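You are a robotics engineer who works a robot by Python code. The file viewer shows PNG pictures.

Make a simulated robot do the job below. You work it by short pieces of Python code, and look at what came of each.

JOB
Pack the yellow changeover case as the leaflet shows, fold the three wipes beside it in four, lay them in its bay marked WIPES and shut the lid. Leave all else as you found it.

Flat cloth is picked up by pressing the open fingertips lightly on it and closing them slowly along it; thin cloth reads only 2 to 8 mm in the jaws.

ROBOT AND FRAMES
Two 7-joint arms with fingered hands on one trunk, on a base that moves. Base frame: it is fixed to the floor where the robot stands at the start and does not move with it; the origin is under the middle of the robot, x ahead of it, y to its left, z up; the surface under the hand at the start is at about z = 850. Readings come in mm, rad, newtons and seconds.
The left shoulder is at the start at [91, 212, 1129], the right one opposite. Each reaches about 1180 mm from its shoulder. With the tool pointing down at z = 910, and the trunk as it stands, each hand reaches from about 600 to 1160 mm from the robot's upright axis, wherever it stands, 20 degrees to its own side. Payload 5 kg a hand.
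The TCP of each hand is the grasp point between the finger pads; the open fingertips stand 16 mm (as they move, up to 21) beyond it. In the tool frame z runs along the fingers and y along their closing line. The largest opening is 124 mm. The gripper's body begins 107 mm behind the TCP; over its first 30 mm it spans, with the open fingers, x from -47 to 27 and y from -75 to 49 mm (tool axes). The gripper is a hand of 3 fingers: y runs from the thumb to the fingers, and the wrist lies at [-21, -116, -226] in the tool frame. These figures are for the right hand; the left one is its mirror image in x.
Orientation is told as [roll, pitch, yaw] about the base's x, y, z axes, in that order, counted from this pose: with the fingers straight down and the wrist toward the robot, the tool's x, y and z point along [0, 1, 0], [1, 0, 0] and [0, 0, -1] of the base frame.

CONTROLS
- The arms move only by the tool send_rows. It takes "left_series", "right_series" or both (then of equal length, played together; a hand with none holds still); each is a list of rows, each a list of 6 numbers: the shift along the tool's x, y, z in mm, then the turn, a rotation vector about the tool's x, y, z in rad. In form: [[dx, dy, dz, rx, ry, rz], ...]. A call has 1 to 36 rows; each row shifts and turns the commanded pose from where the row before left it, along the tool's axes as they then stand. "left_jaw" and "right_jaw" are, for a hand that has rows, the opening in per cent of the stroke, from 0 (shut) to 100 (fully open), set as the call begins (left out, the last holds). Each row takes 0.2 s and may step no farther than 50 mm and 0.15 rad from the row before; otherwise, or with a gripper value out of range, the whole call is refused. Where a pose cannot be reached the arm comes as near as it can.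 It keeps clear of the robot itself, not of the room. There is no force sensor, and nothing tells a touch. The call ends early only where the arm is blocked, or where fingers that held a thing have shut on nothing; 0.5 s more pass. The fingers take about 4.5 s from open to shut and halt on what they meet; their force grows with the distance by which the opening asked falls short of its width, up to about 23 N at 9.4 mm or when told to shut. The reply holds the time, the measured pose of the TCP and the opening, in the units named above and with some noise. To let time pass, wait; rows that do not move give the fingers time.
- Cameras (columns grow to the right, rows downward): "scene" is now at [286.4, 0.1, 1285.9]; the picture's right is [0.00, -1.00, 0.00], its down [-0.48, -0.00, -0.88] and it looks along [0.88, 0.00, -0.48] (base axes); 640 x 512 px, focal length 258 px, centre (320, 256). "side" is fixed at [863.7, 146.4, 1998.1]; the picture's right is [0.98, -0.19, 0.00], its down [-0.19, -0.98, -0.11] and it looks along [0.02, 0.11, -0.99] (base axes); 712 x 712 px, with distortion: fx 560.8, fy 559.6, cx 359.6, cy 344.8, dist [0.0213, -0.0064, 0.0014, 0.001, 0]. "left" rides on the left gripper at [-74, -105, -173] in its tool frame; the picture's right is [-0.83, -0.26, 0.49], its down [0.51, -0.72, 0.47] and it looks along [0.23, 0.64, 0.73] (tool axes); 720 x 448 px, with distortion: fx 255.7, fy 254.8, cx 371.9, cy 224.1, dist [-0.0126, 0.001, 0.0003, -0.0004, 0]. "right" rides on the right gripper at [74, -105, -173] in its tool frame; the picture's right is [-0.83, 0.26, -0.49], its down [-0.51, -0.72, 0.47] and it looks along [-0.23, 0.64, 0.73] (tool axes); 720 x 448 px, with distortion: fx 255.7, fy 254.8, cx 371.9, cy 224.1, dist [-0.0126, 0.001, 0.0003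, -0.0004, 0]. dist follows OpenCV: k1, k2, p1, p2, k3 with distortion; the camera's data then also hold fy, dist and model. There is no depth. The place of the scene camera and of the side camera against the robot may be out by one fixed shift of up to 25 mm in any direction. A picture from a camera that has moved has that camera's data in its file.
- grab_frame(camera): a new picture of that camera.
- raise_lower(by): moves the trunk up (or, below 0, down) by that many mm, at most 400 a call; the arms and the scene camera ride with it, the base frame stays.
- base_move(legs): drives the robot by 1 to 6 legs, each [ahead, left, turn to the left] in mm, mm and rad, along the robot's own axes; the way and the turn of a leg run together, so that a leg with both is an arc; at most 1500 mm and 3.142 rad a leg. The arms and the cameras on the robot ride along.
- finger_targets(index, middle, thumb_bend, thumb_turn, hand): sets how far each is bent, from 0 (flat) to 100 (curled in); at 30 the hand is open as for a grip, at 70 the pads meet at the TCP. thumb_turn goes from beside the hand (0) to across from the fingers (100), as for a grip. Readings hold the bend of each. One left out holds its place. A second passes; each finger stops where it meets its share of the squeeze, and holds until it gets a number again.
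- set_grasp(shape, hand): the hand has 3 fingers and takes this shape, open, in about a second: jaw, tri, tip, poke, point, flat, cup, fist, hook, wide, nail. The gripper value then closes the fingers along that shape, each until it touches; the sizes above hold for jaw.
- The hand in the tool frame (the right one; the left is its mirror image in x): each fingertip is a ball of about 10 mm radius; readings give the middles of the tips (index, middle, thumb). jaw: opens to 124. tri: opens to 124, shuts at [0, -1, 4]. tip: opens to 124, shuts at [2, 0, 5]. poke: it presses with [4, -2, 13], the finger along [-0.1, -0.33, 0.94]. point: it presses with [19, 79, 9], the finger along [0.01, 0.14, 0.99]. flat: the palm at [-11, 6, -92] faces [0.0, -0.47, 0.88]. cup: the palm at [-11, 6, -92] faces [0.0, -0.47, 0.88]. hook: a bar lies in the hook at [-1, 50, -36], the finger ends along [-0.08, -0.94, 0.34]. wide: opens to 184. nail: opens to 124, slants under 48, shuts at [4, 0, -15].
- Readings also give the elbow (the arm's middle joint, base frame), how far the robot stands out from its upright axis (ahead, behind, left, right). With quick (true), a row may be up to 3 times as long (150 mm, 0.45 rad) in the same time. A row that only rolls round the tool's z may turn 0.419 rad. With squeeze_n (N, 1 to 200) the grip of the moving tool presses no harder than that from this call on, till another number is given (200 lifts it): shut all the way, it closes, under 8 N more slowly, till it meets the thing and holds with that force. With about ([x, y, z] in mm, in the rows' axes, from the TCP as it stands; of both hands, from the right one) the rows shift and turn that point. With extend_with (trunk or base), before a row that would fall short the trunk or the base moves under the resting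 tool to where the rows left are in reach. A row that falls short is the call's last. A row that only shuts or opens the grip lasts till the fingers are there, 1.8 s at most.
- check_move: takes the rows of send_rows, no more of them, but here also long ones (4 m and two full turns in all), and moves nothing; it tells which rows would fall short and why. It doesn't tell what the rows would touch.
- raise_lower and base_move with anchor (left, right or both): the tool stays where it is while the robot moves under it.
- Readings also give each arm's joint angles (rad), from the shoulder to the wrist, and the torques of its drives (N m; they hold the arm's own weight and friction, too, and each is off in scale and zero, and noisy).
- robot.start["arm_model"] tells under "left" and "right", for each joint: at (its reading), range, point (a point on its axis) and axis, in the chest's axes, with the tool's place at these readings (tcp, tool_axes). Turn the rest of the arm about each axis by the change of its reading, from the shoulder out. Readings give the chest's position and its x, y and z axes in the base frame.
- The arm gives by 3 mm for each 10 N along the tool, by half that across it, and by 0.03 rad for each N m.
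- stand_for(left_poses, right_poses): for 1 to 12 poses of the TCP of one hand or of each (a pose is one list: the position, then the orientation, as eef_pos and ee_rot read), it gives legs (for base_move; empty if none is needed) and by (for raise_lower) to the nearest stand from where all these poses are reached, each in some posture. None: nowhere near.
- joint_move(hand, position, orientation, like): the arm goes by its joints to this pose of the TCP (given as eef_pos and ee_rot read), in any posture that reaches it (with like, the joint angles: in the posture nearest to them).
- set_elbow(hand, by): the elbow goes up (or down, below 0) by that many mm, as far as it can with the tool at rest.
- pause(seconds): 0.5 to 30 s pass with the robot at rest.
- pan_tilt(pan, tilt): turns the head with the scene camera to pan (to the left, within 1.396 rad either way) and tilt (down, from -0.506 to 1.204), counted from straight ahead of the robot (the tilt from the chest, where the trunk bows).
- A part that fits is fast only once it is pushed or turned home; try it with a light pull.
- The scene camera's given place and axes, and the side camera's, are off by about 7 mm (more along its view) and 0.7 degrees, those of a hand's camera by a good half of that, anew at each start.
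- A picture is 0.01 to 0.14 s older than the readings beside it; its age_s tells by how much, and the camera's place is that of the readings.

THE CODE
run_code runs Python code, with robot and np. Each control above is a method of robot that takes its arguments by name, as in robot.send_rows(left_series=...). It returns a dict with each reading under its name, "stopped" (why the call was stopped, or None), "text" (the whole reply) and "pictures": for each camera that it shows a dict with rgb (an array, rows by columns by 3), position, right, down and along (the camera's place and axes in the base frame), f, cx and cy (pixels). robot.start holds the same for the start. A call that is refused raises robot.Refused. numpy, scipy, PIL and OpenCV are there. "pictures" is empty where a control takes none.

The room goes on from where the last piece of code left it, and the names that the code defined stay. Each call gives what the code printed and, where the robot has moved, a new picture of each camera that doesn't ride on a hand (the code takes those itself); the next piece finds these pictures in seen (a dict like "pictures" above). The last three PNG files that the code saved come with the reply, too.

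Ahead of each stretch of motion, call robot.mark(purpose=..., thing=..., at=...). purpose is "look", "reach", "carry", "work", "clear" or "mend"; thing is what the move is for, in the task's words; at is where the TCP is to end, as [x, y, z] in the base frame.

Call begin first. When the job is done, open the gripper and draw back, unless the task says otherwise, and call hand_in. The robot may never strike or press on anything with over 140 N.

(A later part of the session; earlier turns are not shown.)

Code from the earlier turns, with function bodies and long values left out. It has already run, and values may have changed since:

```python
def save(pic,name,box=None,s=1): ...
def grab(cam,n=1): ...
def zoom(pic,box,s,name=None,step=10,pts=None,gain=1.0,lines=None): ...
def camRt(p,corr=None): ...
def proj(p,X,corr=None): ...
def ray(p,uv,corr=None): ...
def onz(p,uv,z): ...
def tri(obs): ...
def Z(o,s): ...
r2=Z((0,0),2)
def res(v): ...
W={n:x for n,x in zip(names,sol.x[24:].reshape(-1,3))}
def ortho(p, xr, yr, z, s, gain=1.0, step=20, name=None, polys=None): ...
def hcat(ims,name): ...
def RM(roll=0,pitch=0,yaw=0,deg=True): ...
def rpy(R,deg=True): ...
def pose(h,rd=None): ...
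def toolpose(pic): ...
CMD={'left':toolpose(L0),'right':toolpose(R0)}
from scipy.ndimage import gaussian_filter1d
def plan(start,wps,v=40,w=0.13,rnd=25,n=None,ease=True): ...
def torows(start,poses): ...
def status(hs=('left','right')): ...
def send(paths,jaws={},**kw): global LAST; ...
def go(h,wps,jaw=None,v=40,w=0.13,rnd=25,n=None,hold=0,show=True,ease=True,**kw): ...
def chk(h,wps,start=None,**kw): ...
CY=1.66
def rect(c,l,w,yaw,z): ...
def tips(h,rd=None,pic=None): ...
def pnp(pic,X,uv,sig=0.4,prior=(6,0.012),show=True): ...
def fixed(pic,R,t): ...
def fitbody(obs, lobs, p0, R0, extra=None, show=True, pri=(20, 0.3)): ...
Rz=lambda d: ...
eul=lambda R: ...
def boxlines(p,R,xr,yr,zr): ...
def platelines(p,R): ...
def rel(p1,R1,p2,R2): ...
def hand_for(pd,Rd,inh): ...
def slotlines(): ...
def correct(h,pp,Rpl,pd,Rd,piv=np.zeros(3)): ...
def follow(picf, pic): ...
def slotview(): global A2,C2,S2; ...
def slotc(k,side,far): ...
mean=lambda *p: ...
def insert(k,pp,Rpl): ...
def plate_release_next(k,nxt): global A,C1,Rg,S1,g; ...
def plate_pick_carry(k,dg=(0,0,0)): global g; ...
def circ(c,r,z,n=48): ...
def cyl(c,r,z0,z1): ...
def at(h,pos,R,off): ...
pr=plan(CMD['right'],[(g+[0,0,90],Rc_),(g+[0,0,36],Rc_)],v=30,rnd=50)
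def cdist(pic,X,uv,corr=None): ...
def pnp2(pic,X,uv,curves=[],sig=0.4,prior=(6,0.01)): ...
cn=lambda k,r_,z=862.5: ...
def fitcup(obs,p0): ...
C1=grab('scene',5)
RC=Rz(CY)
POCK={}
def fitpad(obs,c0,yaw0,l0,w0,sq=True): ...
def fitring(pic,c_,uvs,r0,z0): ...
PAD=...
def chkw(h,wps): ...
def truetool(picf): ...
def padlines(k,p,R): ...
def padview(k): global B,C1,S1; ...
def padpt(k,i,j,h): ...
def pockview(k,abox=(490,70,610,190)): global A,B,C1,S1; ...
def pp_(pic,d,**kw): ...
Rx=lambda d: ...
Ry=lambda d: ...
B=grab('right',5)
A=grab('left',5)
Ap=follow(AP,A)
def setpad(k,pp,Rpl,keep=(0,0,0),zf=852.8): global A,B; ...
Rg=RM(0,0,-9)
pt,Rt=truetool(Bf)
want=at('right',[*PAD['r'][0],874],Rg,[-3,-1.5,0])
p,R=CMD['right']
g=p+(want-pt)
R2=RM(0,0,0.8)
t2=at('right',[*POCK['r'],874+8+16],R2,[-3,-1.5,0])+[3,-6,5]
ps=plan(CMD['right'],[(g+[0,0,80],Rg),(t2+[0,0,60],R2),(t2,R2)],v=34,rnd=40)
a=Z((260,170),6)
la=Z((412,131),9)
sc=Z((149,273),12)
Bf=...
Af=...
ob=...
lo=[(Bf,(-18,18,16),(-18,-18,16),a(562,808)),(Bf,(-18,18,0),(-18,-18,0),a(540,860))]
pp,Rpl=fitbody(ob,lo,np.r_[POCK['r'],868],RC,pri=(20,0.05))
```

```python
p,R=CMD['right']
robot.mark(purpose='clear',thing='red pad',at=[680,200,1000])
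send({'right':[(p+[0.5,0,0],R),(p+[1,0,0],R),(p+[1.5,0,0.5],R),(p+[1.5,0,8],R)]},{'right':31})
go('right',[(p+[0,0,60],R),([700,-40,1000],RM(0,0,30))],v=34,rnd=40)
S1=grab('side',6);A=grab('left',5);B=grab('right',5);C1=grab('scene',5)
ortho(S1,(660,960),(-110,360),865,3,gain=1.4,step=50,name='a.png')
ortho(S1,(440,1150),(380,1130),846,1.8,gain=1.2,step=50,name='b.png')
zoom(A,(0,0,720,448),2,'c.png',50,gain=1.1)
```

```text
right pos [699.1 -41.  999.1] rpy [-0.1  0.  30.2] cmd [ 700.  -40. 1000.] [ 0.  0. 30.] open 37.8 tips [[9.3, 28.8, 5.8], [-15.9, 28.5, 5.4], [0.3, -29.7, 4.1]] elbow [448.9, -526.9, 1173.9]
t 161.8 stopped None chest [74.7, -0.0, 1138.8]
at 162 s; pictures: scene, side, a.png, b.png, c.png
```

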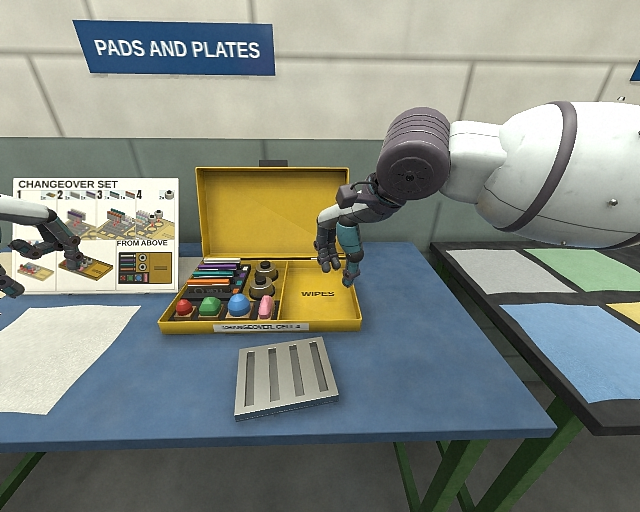

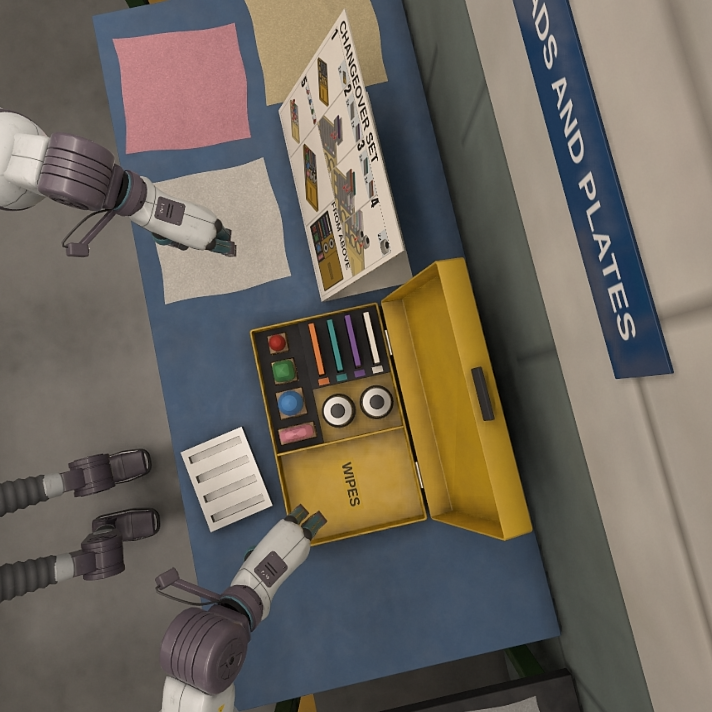

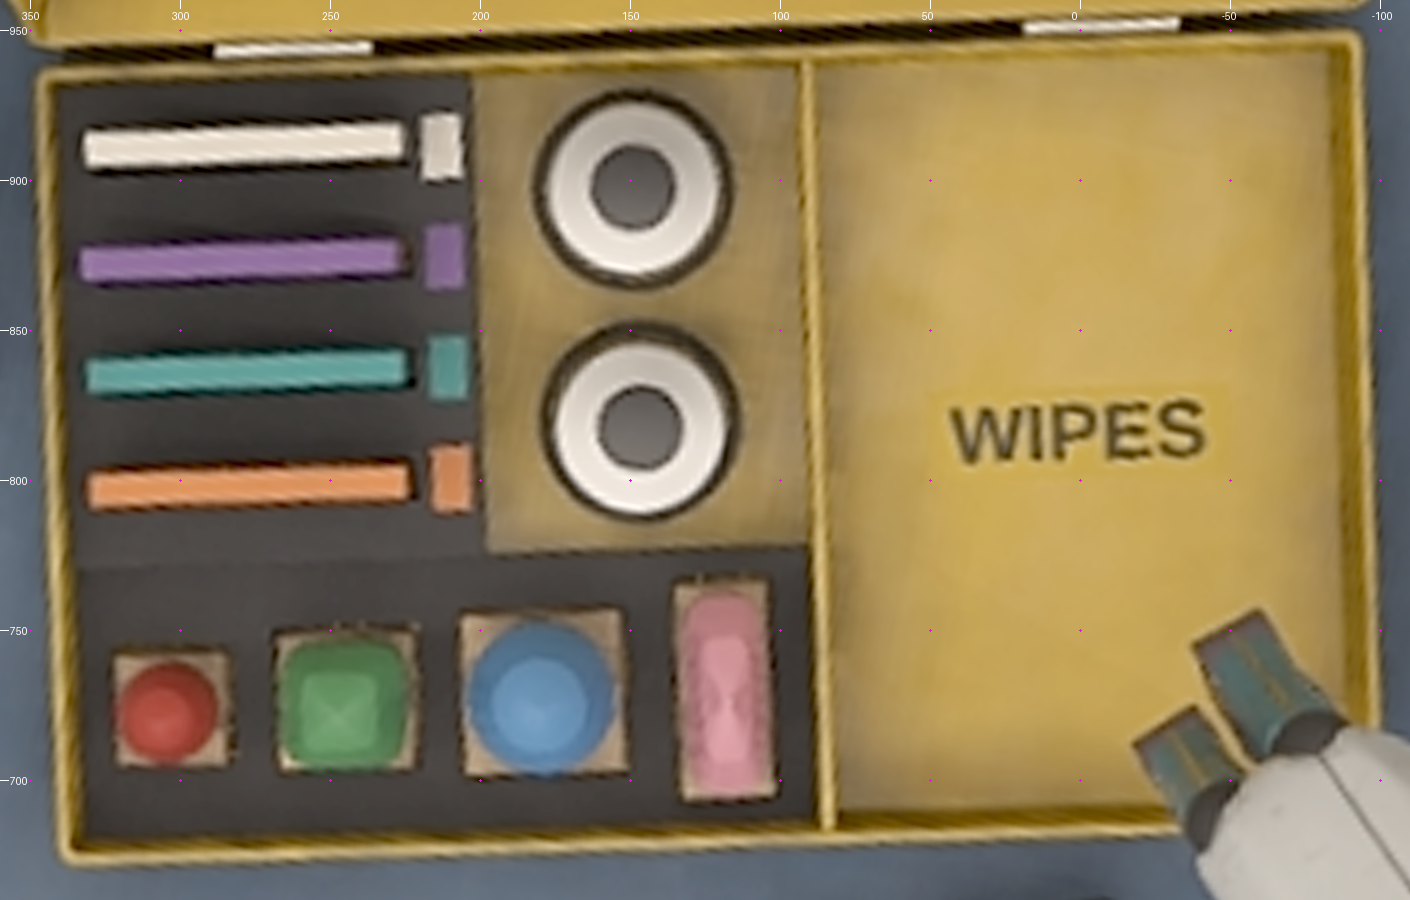

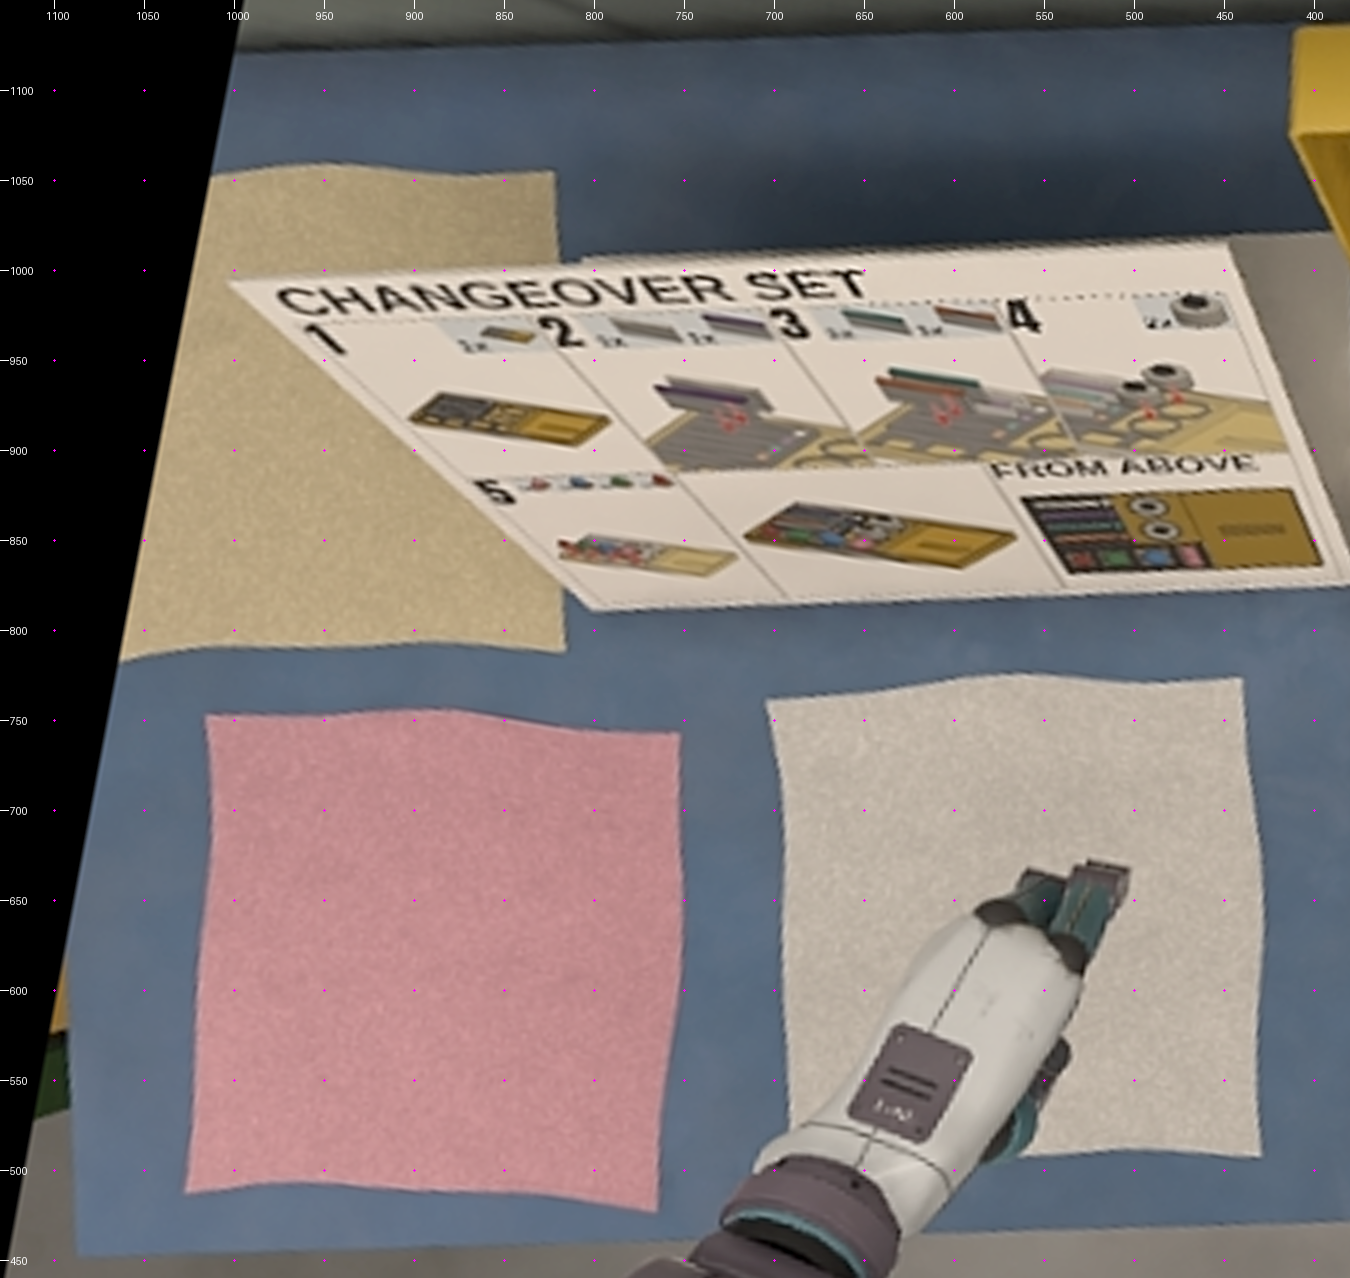

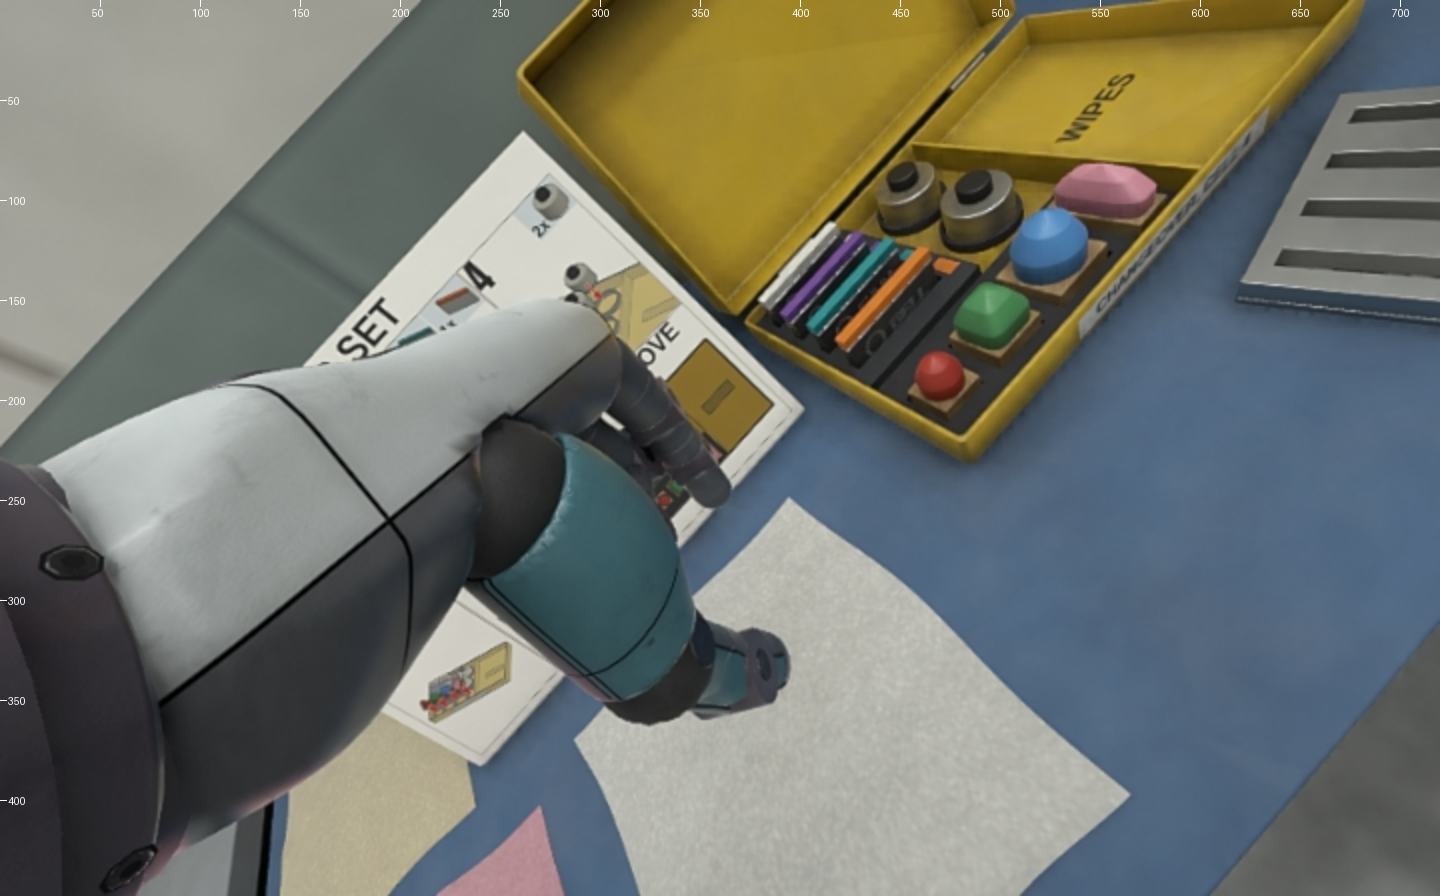

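```python
import matplotlib; matplotlib.use('Agg'); import matplotlib.pyplot as plt
Ap=follow(Af,A)
im=np.array(ortho(Ap,(500,785),(410,460),846,4,step=0)).astype(float)[...,0]
pr=[]
for row in im:
    hi=row[:20].mean();lo=row[-20:].mean();pr.append(460-((row-lo)/(hi-lo)).clip(0,1).sum()/4)
xs=785-np.arange(len(pr))/4
fig,ax=plt.subplots(2,1,figsize=(14,8));ax[0].plot(xs[50:-40],pr[50:-40]);ax[1].plot(xs[50:-40],np.gradient(gaussian_filter1d(np.array(pr),10))[50:-40]*4);fig.savefig('a.png')
```

```text
Traceback (most recent call last):
  File "code62", line 2, in <module>
    import matplotlib; matplotlib.use('Agg'); import matplotlib.pyplot as plt
    ^^^^^^^^^^^^^^^^^
ModuleNotFoundError: No module named 'matplotlib'
at 162 s; pictures: none, as the robot has not moved
```

```python
status()
Ap=follow(Af,A)
im=np.array(ortho(Ap,(500,785),(410,460),846,4,step=0)).astype(float)[...,0]
pr=[]
for row in im:
    hi=row[:20].mean();lo=row[-20:].mean();pr.append(460-((row-lo)/(hi-lo+1e-6)).clip(0,1).sum()/4)
xs=785-np.arange(len(pr))/4
sl=np.gradient(gaussian_filter1d(np.array(pr),10))*4
print([(int(xs[i]),round(float(sl[i]),3)) for i in range(70,len(xs)-60,20)])
WH=[np.array(x,float) for x in [(508,429),(774,439),(761,703),(505,690)]]
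for yw in (30,45):
    r=robot.stand_for(left_poses=[[530,670,862,0,0,-np.radians(yw)],[750,680,862,0,0,-np.radians(yw)],[630,675,1000,0,0,-np.radians(yw)]],right_poses=[[530,450,862,0,0,np.radians(yw)],[750,460,862,0,0,np.radians(yw)],[630,455,1000,0,0,np.radians(yw)]])
    print(yw,r['text'] if isinstance(r,dict) else r)
```

```text
left pos [ 650.8  470.4 1019.8] rpy [ -0.2  -0.3 -20.2] cmd [ 650.  470. 1020.] [  0.   0. -20.] open 60.1 tips [[0.2, 41.2, 4.2], [13.1, -4.1, -57.0], [0.8, -41.4, 2.9]] elbow [153.0, 687.0, 1121.0]
right pos [699.1 -41.  999.1] rpy [-0.1  0.  30.2] cmd [ 700.  -40. 1000.] [ 0.  0. 30.] open 37.8 tips [[9.3, 28.8, 5.8], [-15.9, 28.5, 5.4], [0.3, -29.7, 4.1]] elbow [448.9, -526.9, 1173.9]
t 161.8 stopped None chest [74.7, -0.0, 1138.8]
[(767, 0.046), (762, -0.029), (757, -0.066), (752, -0.037), (747, -0.068), (742, -0.184), (737, -0.09), (732, -0.095), (727, -0.072), (722, -0.147), (717, -0.081), (712, -0.097), (707, -0.035), (702, -0.178), (697, -0.207), (692, -0.133), (687, -0.095), (682, -0.103), (677, -0.116), (672, -0.096), (667, -0.058), (662, -0.093), (657, -0.077), (652, -0.063), (647, -0.002), (642, 0.076), (637, -0.036), (632, 0.052), (627, 0.042), (622, 0.02), (617, 0.053), (612, 0.11), (607, 0.11), (602, 0.06), (597, 0.126), (592, 0.08), (587, 0.079), (582, 0.074), (577, -0.002), (572, 0.042), (567, -0.001), (562, 0.037), (557, -0.063), (552, 0.055), (547, -0.072), (542, -0.036), (537, -0.08), (532, -0.064), (527, -0.056), (522, -0.043), (517, -0.134)]
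30 legs: [[75.0, 75.0, 0.0]]
by: 0.0
45 legs: [[75.0, 75.0, 0.0]]
by: 0.0
at 162 s; pictures: scene, side
```

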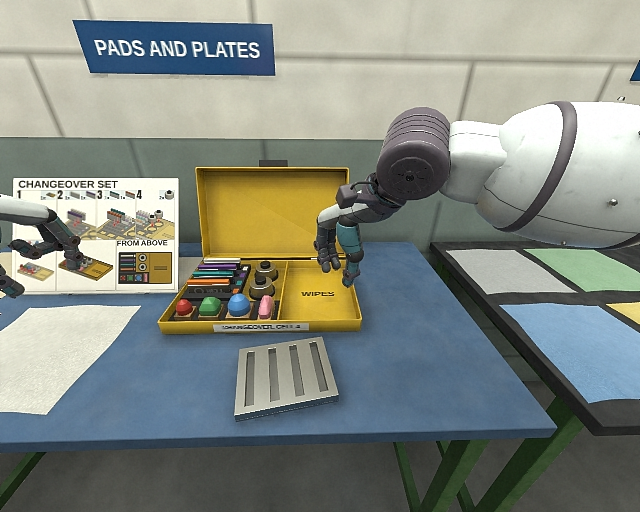

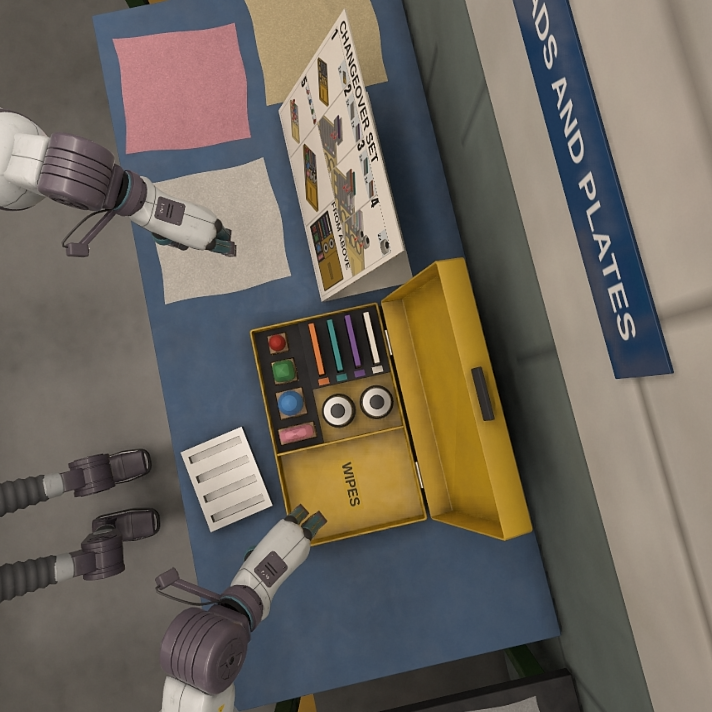

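```python
def chk2(wl,wr):
    r=robot.check_move(left_series=torows(CMD['left'],[(np.array(p,float),R) for p,R in wl]),right_series=torows(CMD['right'],[(np.array(p,float),R) for p,R in wr])); print(r['text'][:900]); return r
for bx in (-60,-110):
    sh=np.array([-bx,-565,0.])
    def seqs(y,s_):
        return [(np.array(p)+sh,R) for p,R in [([735,y,920],RM(0,0,8*s_)),([735,y,860],RM(0,0,8*s_)),([680,y,935],RM(0,-10,8*s_)),([590,y,875],RM(0,-30,8*s_)),([520,y,885],RM(0,-30,8*s_))]]
    print(bx); _=chk2(seqs(673,-1),seqs(469,1))
```

```text
-60
left hand would fall short: row 5 (row 5: joint 4 at its end (1 is at the shoulder); short by 53.0 mm and 0.0 rad; the last pose is in reach with the trunk moved by 100.0 mm; with extend_with the robot looks for a place from which the rows are in reach)
right hand would fall short: row 5 (row 5: joint 4 at its end (1 is at the shoulder); short by 51.0 mm and 0.0 rad; the last pose is in reach with the trunk moved by 100.0 mm; with extend_with the robot looks for a place from which the rows are in reach)
left fingertips at the last pose, as now bent (base frame): [[616.0, 103.0, 901.0], [550.0, 126.0, 933.0], [545.0, 114.0, 862.0]]
right fingertips at the last pose, as now bent (base frame): [[605.0, -85.0, 894.0], [609.0, -109.0, 894.0], [556.0, -101.0, 866.0]]
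-110
left hand would fall short: row 5 (row 5: joint 4 at its end (1 is at the shoulder); short by 4.0 mm and 0.0 rad; the last pose is in reach with the trunk moved by 50.0 mm; with extend_with the robot looks for a place from which the rows are in reach)
left fingertips at the last pose, as now bent (base frame): [[666.0, 103.0, 901.0], [600.0, 126.0, 933.0], [595.0, 113.0, 862.0]]
right fingertips at the last pose, as now bent (base frame): [[655.0, -84.0, 894.0], [659.0, -109.0, 894.0], [606.0, -101.0, 866.0]]
at 162 s; pictures: scene, side
```

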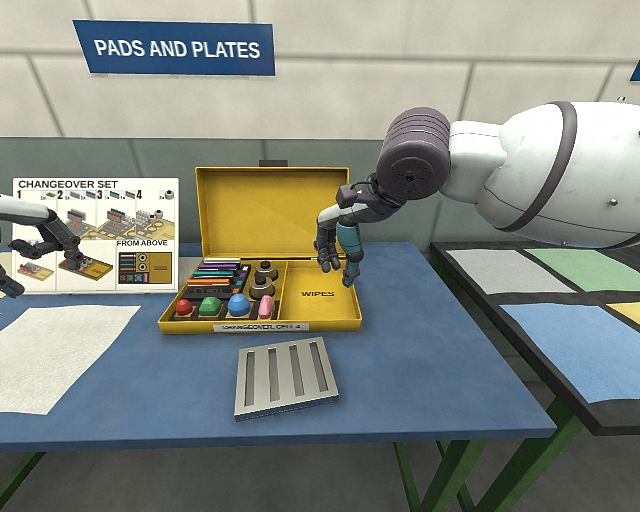

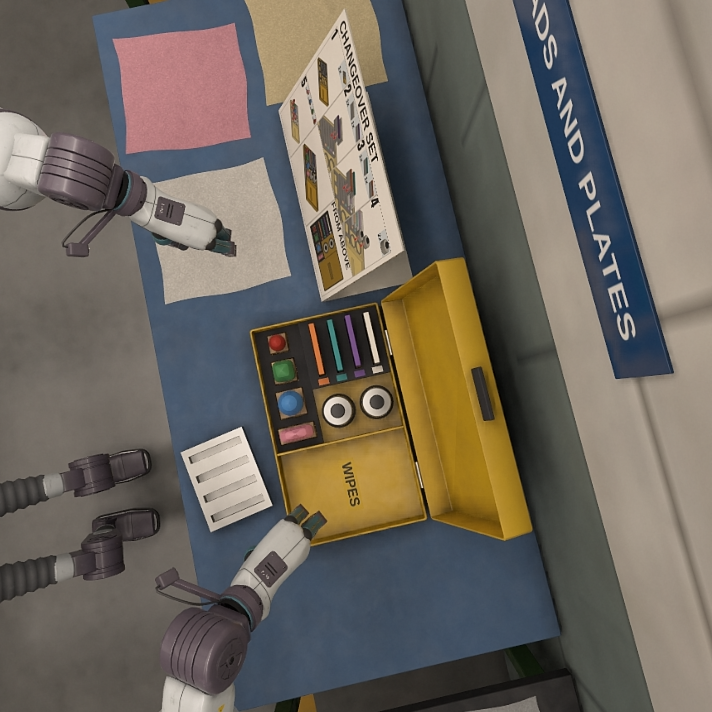

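```python
robot.mark(purpose='reach',thing='white wipe',at=[735,469,862])
LAST=robot.base_move(legs=[[-120,540,0]])
print(LAST['text'][:200],LAST['robot x, y, heading'])
for h in CMD: CMD[h]=pose(h)
LAST=robot.set_grasp(shape='jaw',hand='left')
for h in CMD: CMD[h]=toolpose(grab(h,4))
status()
def go2(wl,wr,jaws={},v=36,w=0.13,rnd=30,hold=0,show=True,**kw):
    n=max(len(plan(CMD['left'],wl,v,w,rnd)),len(plan(CMD['right'],wr,v,w,rnd)))
    pl=plan(CMD['left'],wl,v,w,rnd,n=n);pr=plan(CMD['right'],wr,v,w,rnd,n=n)
    r=send({'left':pl+[pl[-1]]*hold,'right':pr+[pr[-1]]*hold},jaws,**kw)
    if show: status()
    return r
RL=RM(0,0,-8);RR=RM(0,0,8)
gl=np.array([727,671,862.]);gr=np.array([735,469,865.])
go2([(gl+[-20,0,70],RL),(gl+[0,0,14],RL)],[(gr+[-20,0,70],RR),(gr+[0,0,14],RR)],{'left':36,'right':36},v=30,squeeze_n=200)
def both():
    global A,B,C1,S1
    A=grab('left',3);B=grab('right',3);C1=grab('scene',3);S1=grab('side',3)
both()
TL=tips('left',pic=A);TR=tips('right',pic=B)
hcat([zoom(A,(250,150,500,400),2.8,None,50,gain=1.2),zoom(B,(240,150,490,400),2.8,None,50,gain=1.2)],'a.png')
zoom(C1,(220,220,420,380),6,'b.png',20,pts=proj(C1,np.vstack([TL,TR])))
```

```text
time_s: 167.1
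left_eef_pos: [531.3, 1010.2, 1020.1]
left_ee_rot: [-0.002, -0.004, -0.349]
left_opening: 60.1
left_shape: tip
left_bend: [49.0, 93.0, 52.0, 100.0]
left_fingertips: [[0.2, 41.2, 4.2], [1 [-119.8, 540.5, 0.006]
left pos [ 531.  1011.3 1020. ] rpy [ -0.1  -0.3 -20. ] cmd [ 531.  1011.7 1019.6] [ -0.1  -0.2 -20. ] open 115.5 tips [[-8.3, 66.7, 4.4], [16.4, 68.1, 5.8], [-0.2, -70.9, 3.2]] elbow [33.0, 1226.9, 1120.9]
right pos [580.6 500.2 999.1] rpy [-0.1  0.1 30.2] cmd [581.1 500.3 999.1] [-0.1  0.  30.3] open 37.8 tips [[9.3, 28.8, 5.8], [-15.9, 28.5, 5.4], [0.3, -29.7, 4.1]] elbow [332.9, 13.0, 1174.1]
t 168.0 stopped None chest [-43.6, 539.4, 1138.7]
left pos [727.2 670.2 877.1] rpy [-0.1 -0.1 -8. ] cmd [727. 671. 876.] [ 0.  0. -8.] open 43.1 tips [[-8.9, 31.9, 4.7], [15.4, 32.9, 5.7], [0.3, -32.1, 4.4]] elbow [335.1, 1027.0, 976.0]
right pos [734.6 468.7 879.1] rpy [0.1 0.1 7.9] cmd [735. 469. 879.] [0. 0. 8.] open 42.9 tips [[9.2, 32.2, 5.0], [-16.2, 32.2, 5.6], [-0.3, -33.2, 4.6]] elbow [375.2, 65.1, 1118.0]
t 177.6 stopped None chest [-43.8, 539.4, 1138.6]
at 178 s; pictures: scene, side, a.png, b.png
```

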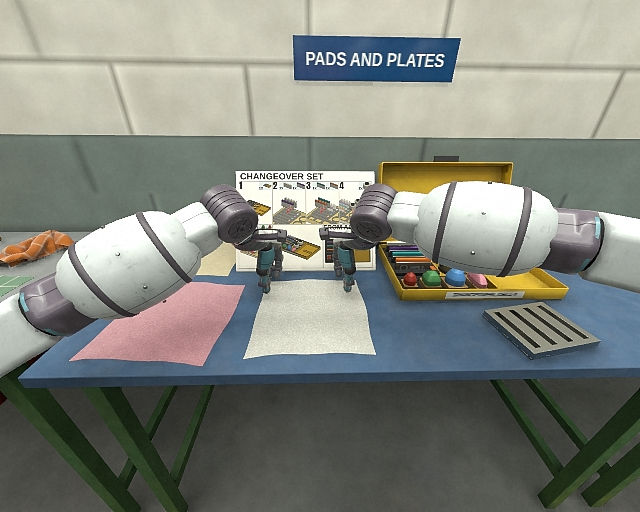

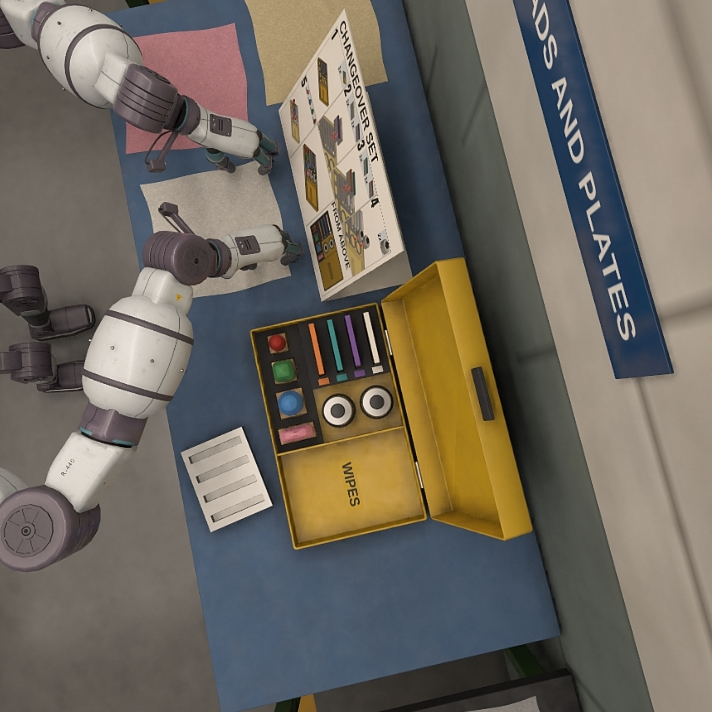

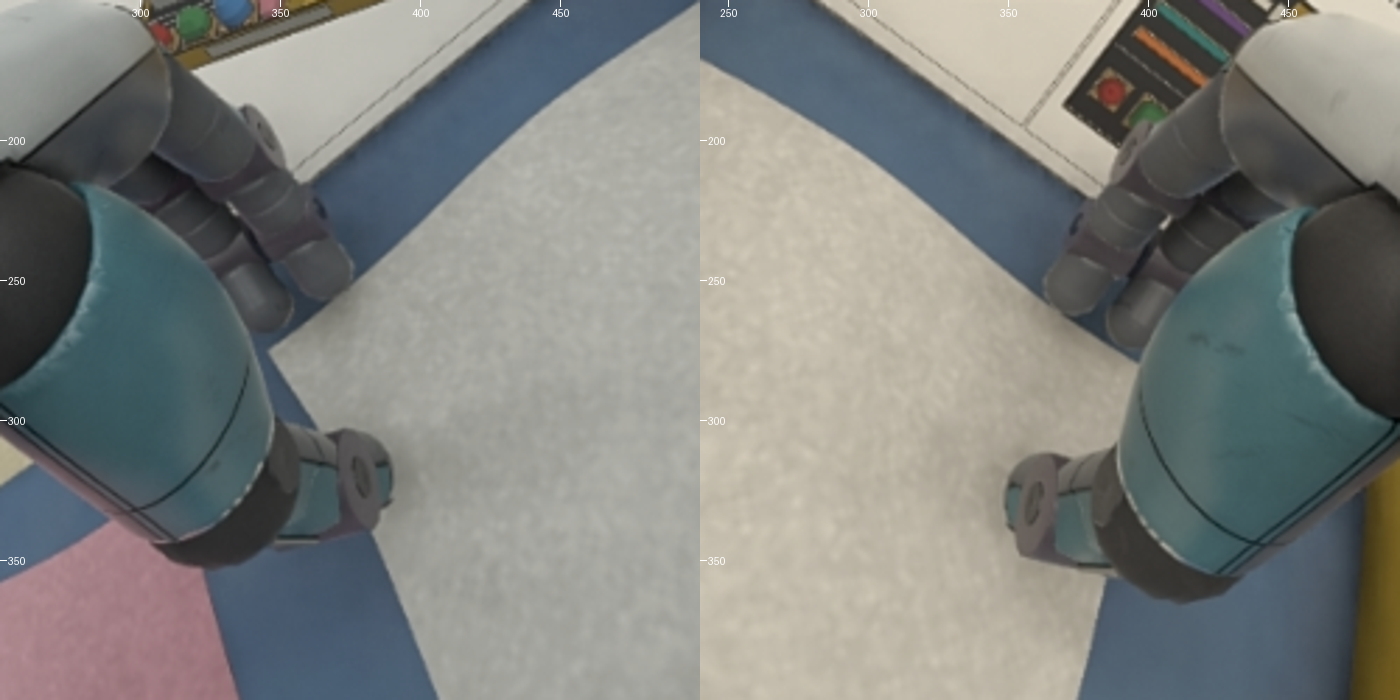

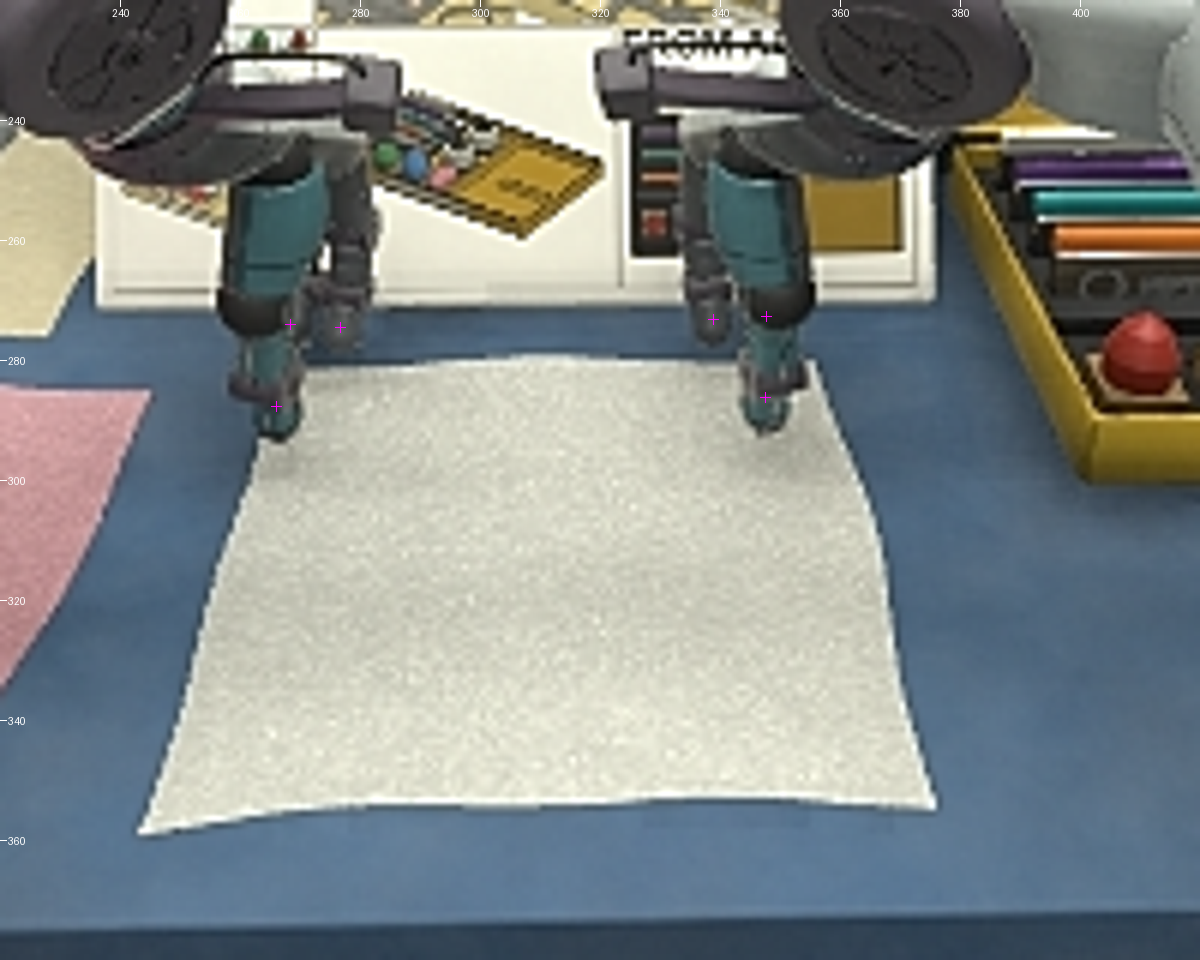

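```python
def dev(n=4):
    o={}
    for h in ('left','right'):
        p,R=toolpose(grab(h,n)); o[h]=p-CMD[h][0]
    return o
d0=dev();print(d0); tq0={h:np.array(LAST[h+'_joint torques']) for h in CMD}
gl=np.array([728,670,861.]);gr=np.array([735,469,864.])
go2([(gl,RL)],[(gr,RR)],v=5)
print(dev(),{h:np.array(LAST[h+'_joint torques'])-tq0[h] for h in CMD})
both()
hcat([zoom(A,(290,190,450,350),4.4,None,50,gain=1.2),zoom(B,(290,190,450,350),4.4,None,50,gain=1.2)],'a.png')
```

```text
{'left': array([-0. , -0.7,  0.8]), 'right': array([-0.5, -0.1,  0. ])}
left pos [727.8 669.6 864.2] rpy [-0.1 -0.1 -8. ] cmd [728. 670. 861.] [ 0.  0. -8.] open 43.8 tips [[-8.9, 31.9, 4.7], [15.4, 32.9, 5.7], [0.4, -33.0, 3.6]] elbow [332.8, 1026.1, 970.1]
right pos [733.8 468.9 865.9] rpy [ 0.2 -0.1  8. ] cmd [735. 469. 864.] [0. 0. 8.] open 42.9 tips [[9.2, 32.2, 5.0], [-16.2, 32.2, 5.6], [-0.3, -33.2, 4.6]] elbow [373.9, 65.1, 1113.9]
t 179.1 stopped None chest [-44.3, 539.4, 1139.0]
{'left': array([-0.3, -0.3,  2.8]), 'right': array([-1., -0.,  2.])} {'left': array([-1.1, -1.1, -2.3, -0.4,  0.4, -0.3,  0.1]), 'right': array([-2.7,  3. , -1.3,  0. ,  0.2, -0.5,  0.2])}
at 179 s; pictures: scene, side, a.png
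```

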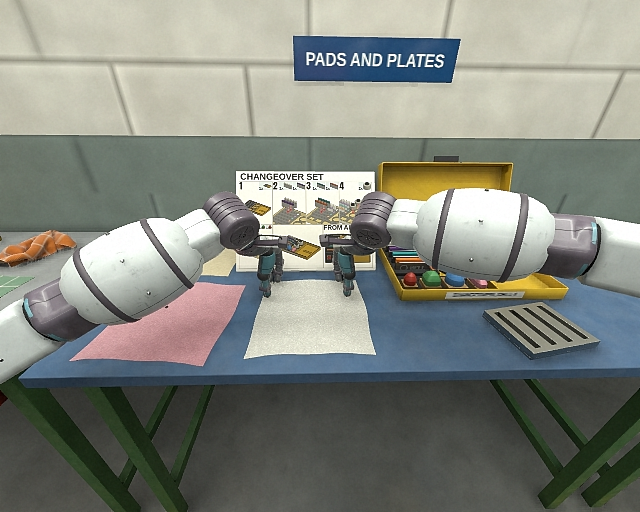

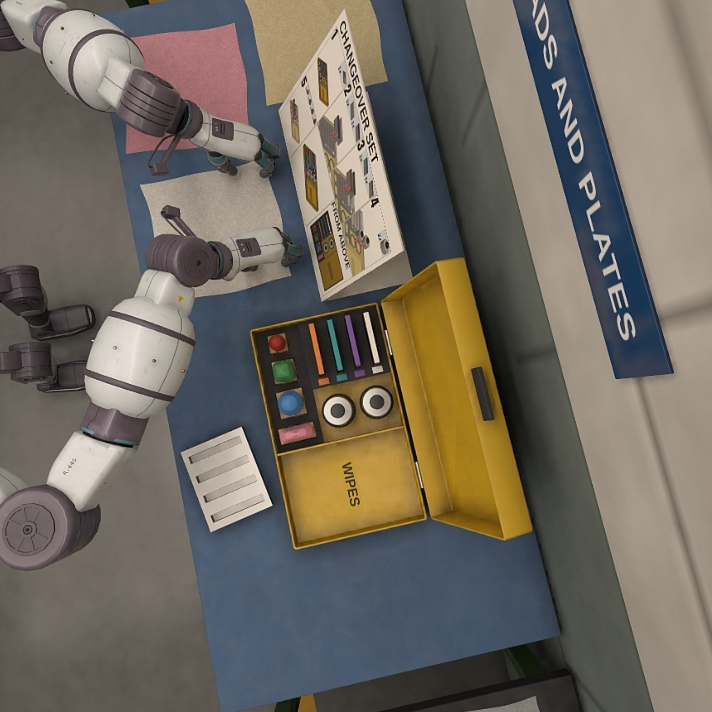

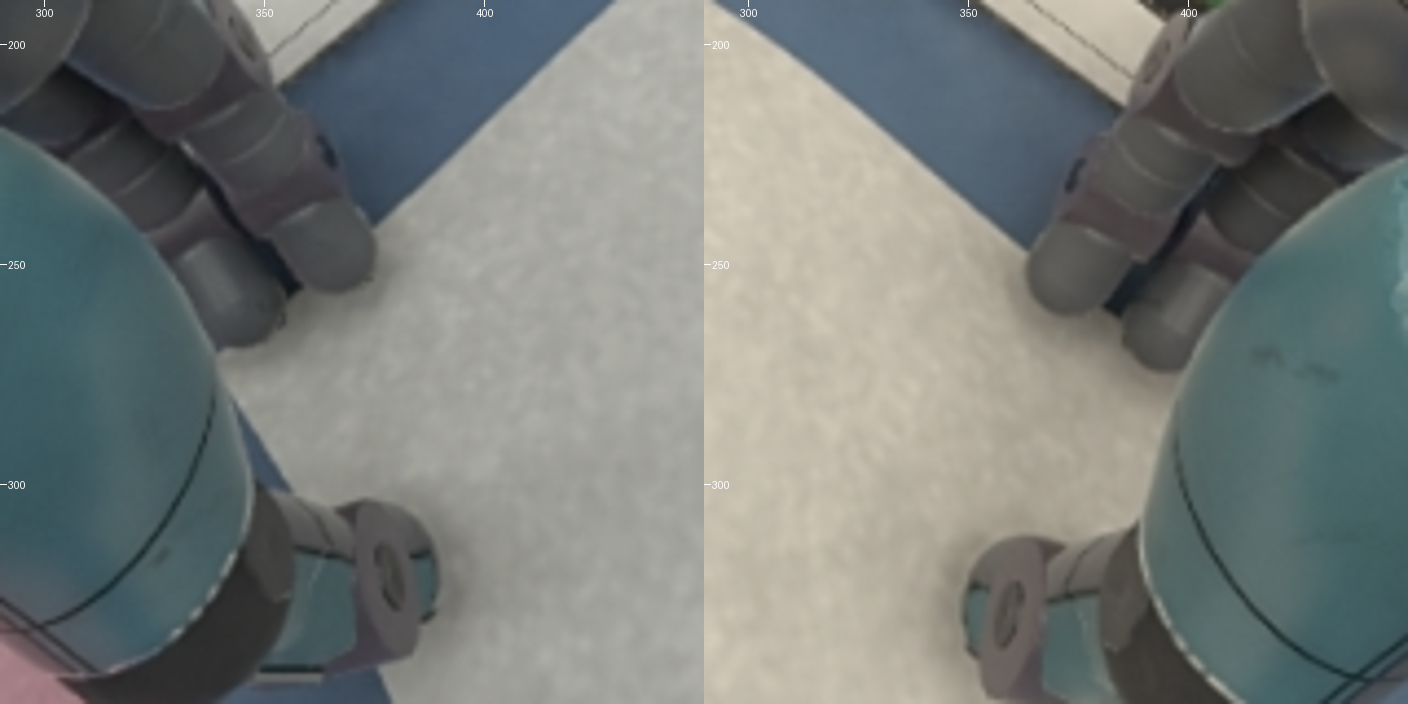

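```python
robot.mark(purpose='work',thing='white wipe, first fold',at=[590,469,875])
send({'left':[CMD['left']]*9,'right':[CMD['right']]*9},{'left':0,'right':0}); status()
both()
hcat([zoom(A,(290,170,490,370),3.5,None,50,gain=1.2),zoom(B,(250,170,450,370),3.5,None,50,gain=1.2)],'a.png')
zoom(C1,(230,240,400,370),7,'b.png',20)
```

```text
left pos [727.5 668.8 863.8] rpy [-0.1 -0.2 -8. ] cmd [728. 670. 861.] [ 0.  0. -8.] open 0.0 tips [[-9.8, 2.1, 4.3], [15.4, -0.2, 4.2], [1.0, -6.6, 3.5]] elbow [332.2, 1026.1, 968.9]
right pos [733.7 467.6 866. ] rpy [0.1 0.1 7.9] cmd [735. 469. 864.] [0. 0. 8.] open 0.0 tips [[11.2, 1.9, 5.2], [-14.6, -0.3, 3.5], [0.4, -6.9, 3.7]] elbow [373.9, 64.0, 1115.1]
t 182.6 stopped None chest [-44.5, 539.0, 1139.0]
at 191 s; pictures: scene, side, a.png, b.png
```

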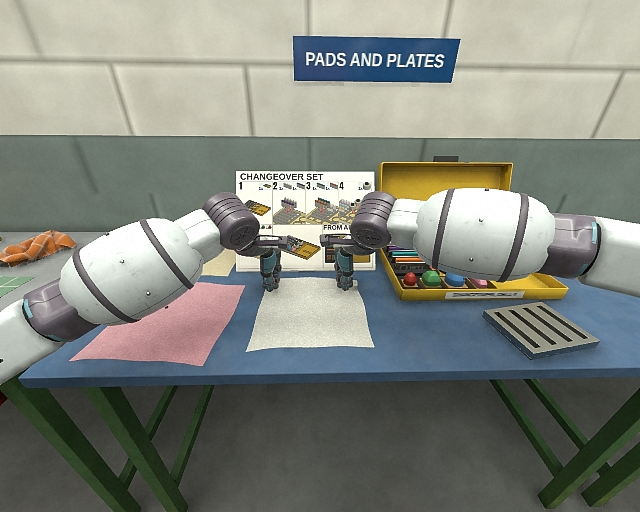

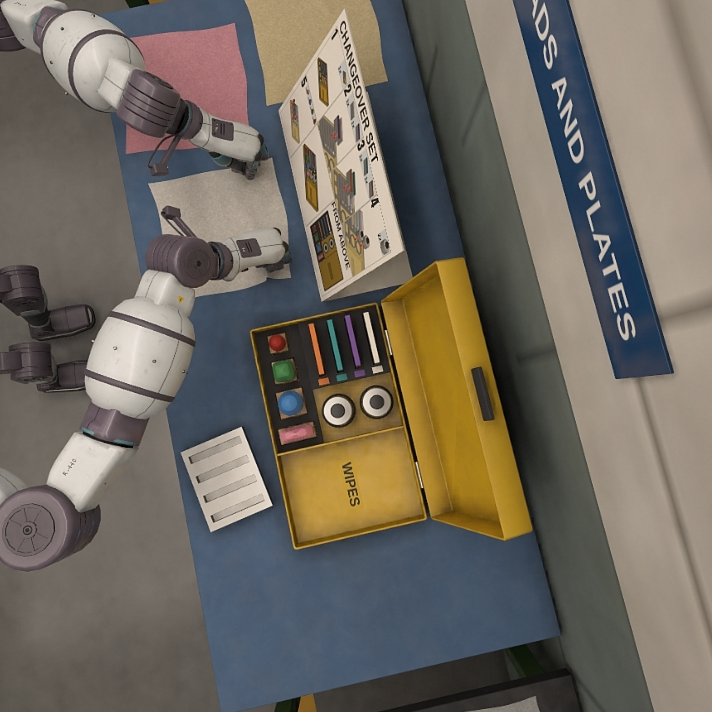

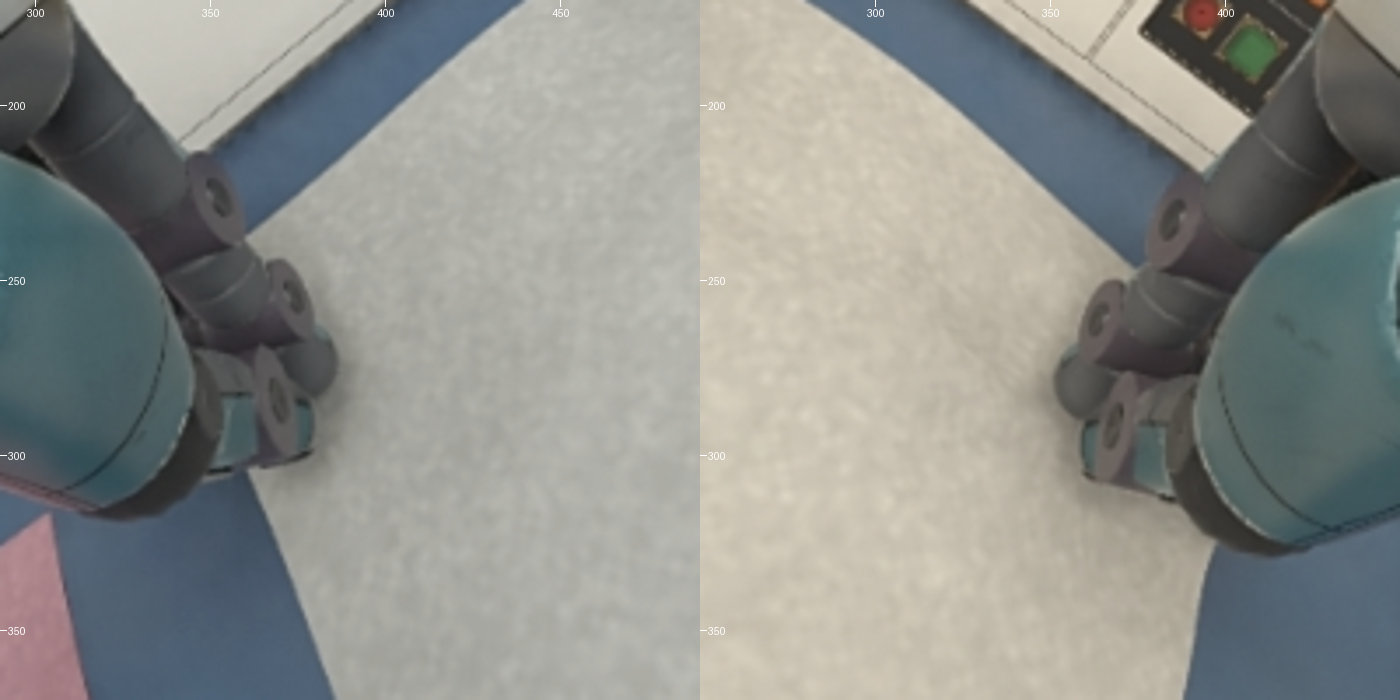

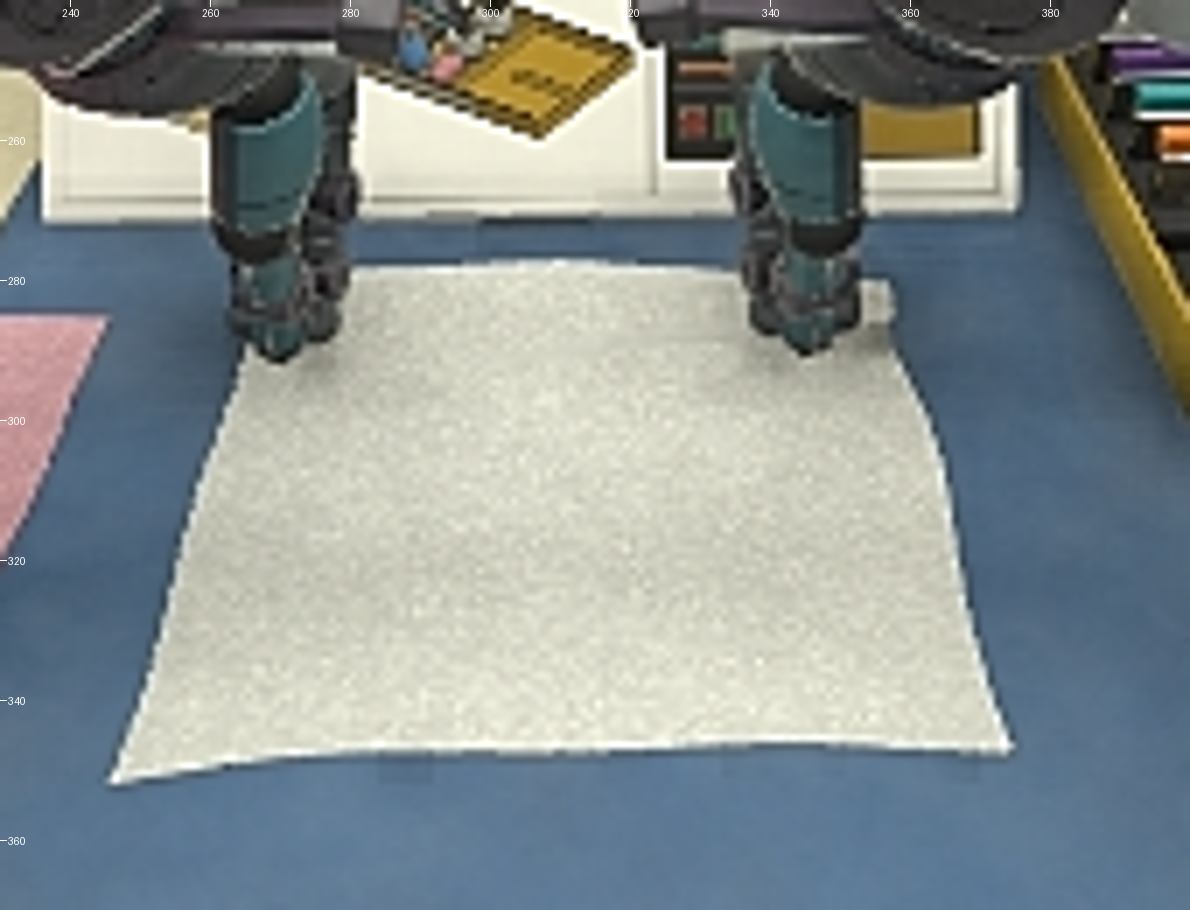

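```python
hcat([zoom(S1,(215,140,300,225),8,None,10,gain=1.3),zoom(S1,(235,215,320,300),8,None,10,gain=1.3)],'a.png')
A=grab('left',1);B=grab('right',1)
hcat([zoom(A,(330,230,410,320),8.5,None,20,gain=1.6),zoom(B,(325,230,405,320),8.5,None,20,gain=1.6)],'b.png')
hcat([zoom(A,(360,0,720,300),1.9,None,50,gain=1.1),zoom(B,(0,0,360,300),1.9,None,50,gain=1.1)],'c.png')
print(LAST['left_bend'],LAST['right_bend'])
```

```text
[70.0, 72.0, 70.0, 100.0] [70.0, 72.0, 70.0, 100.0]
at 194 s; pictures: a.png, b.png, c.png
```

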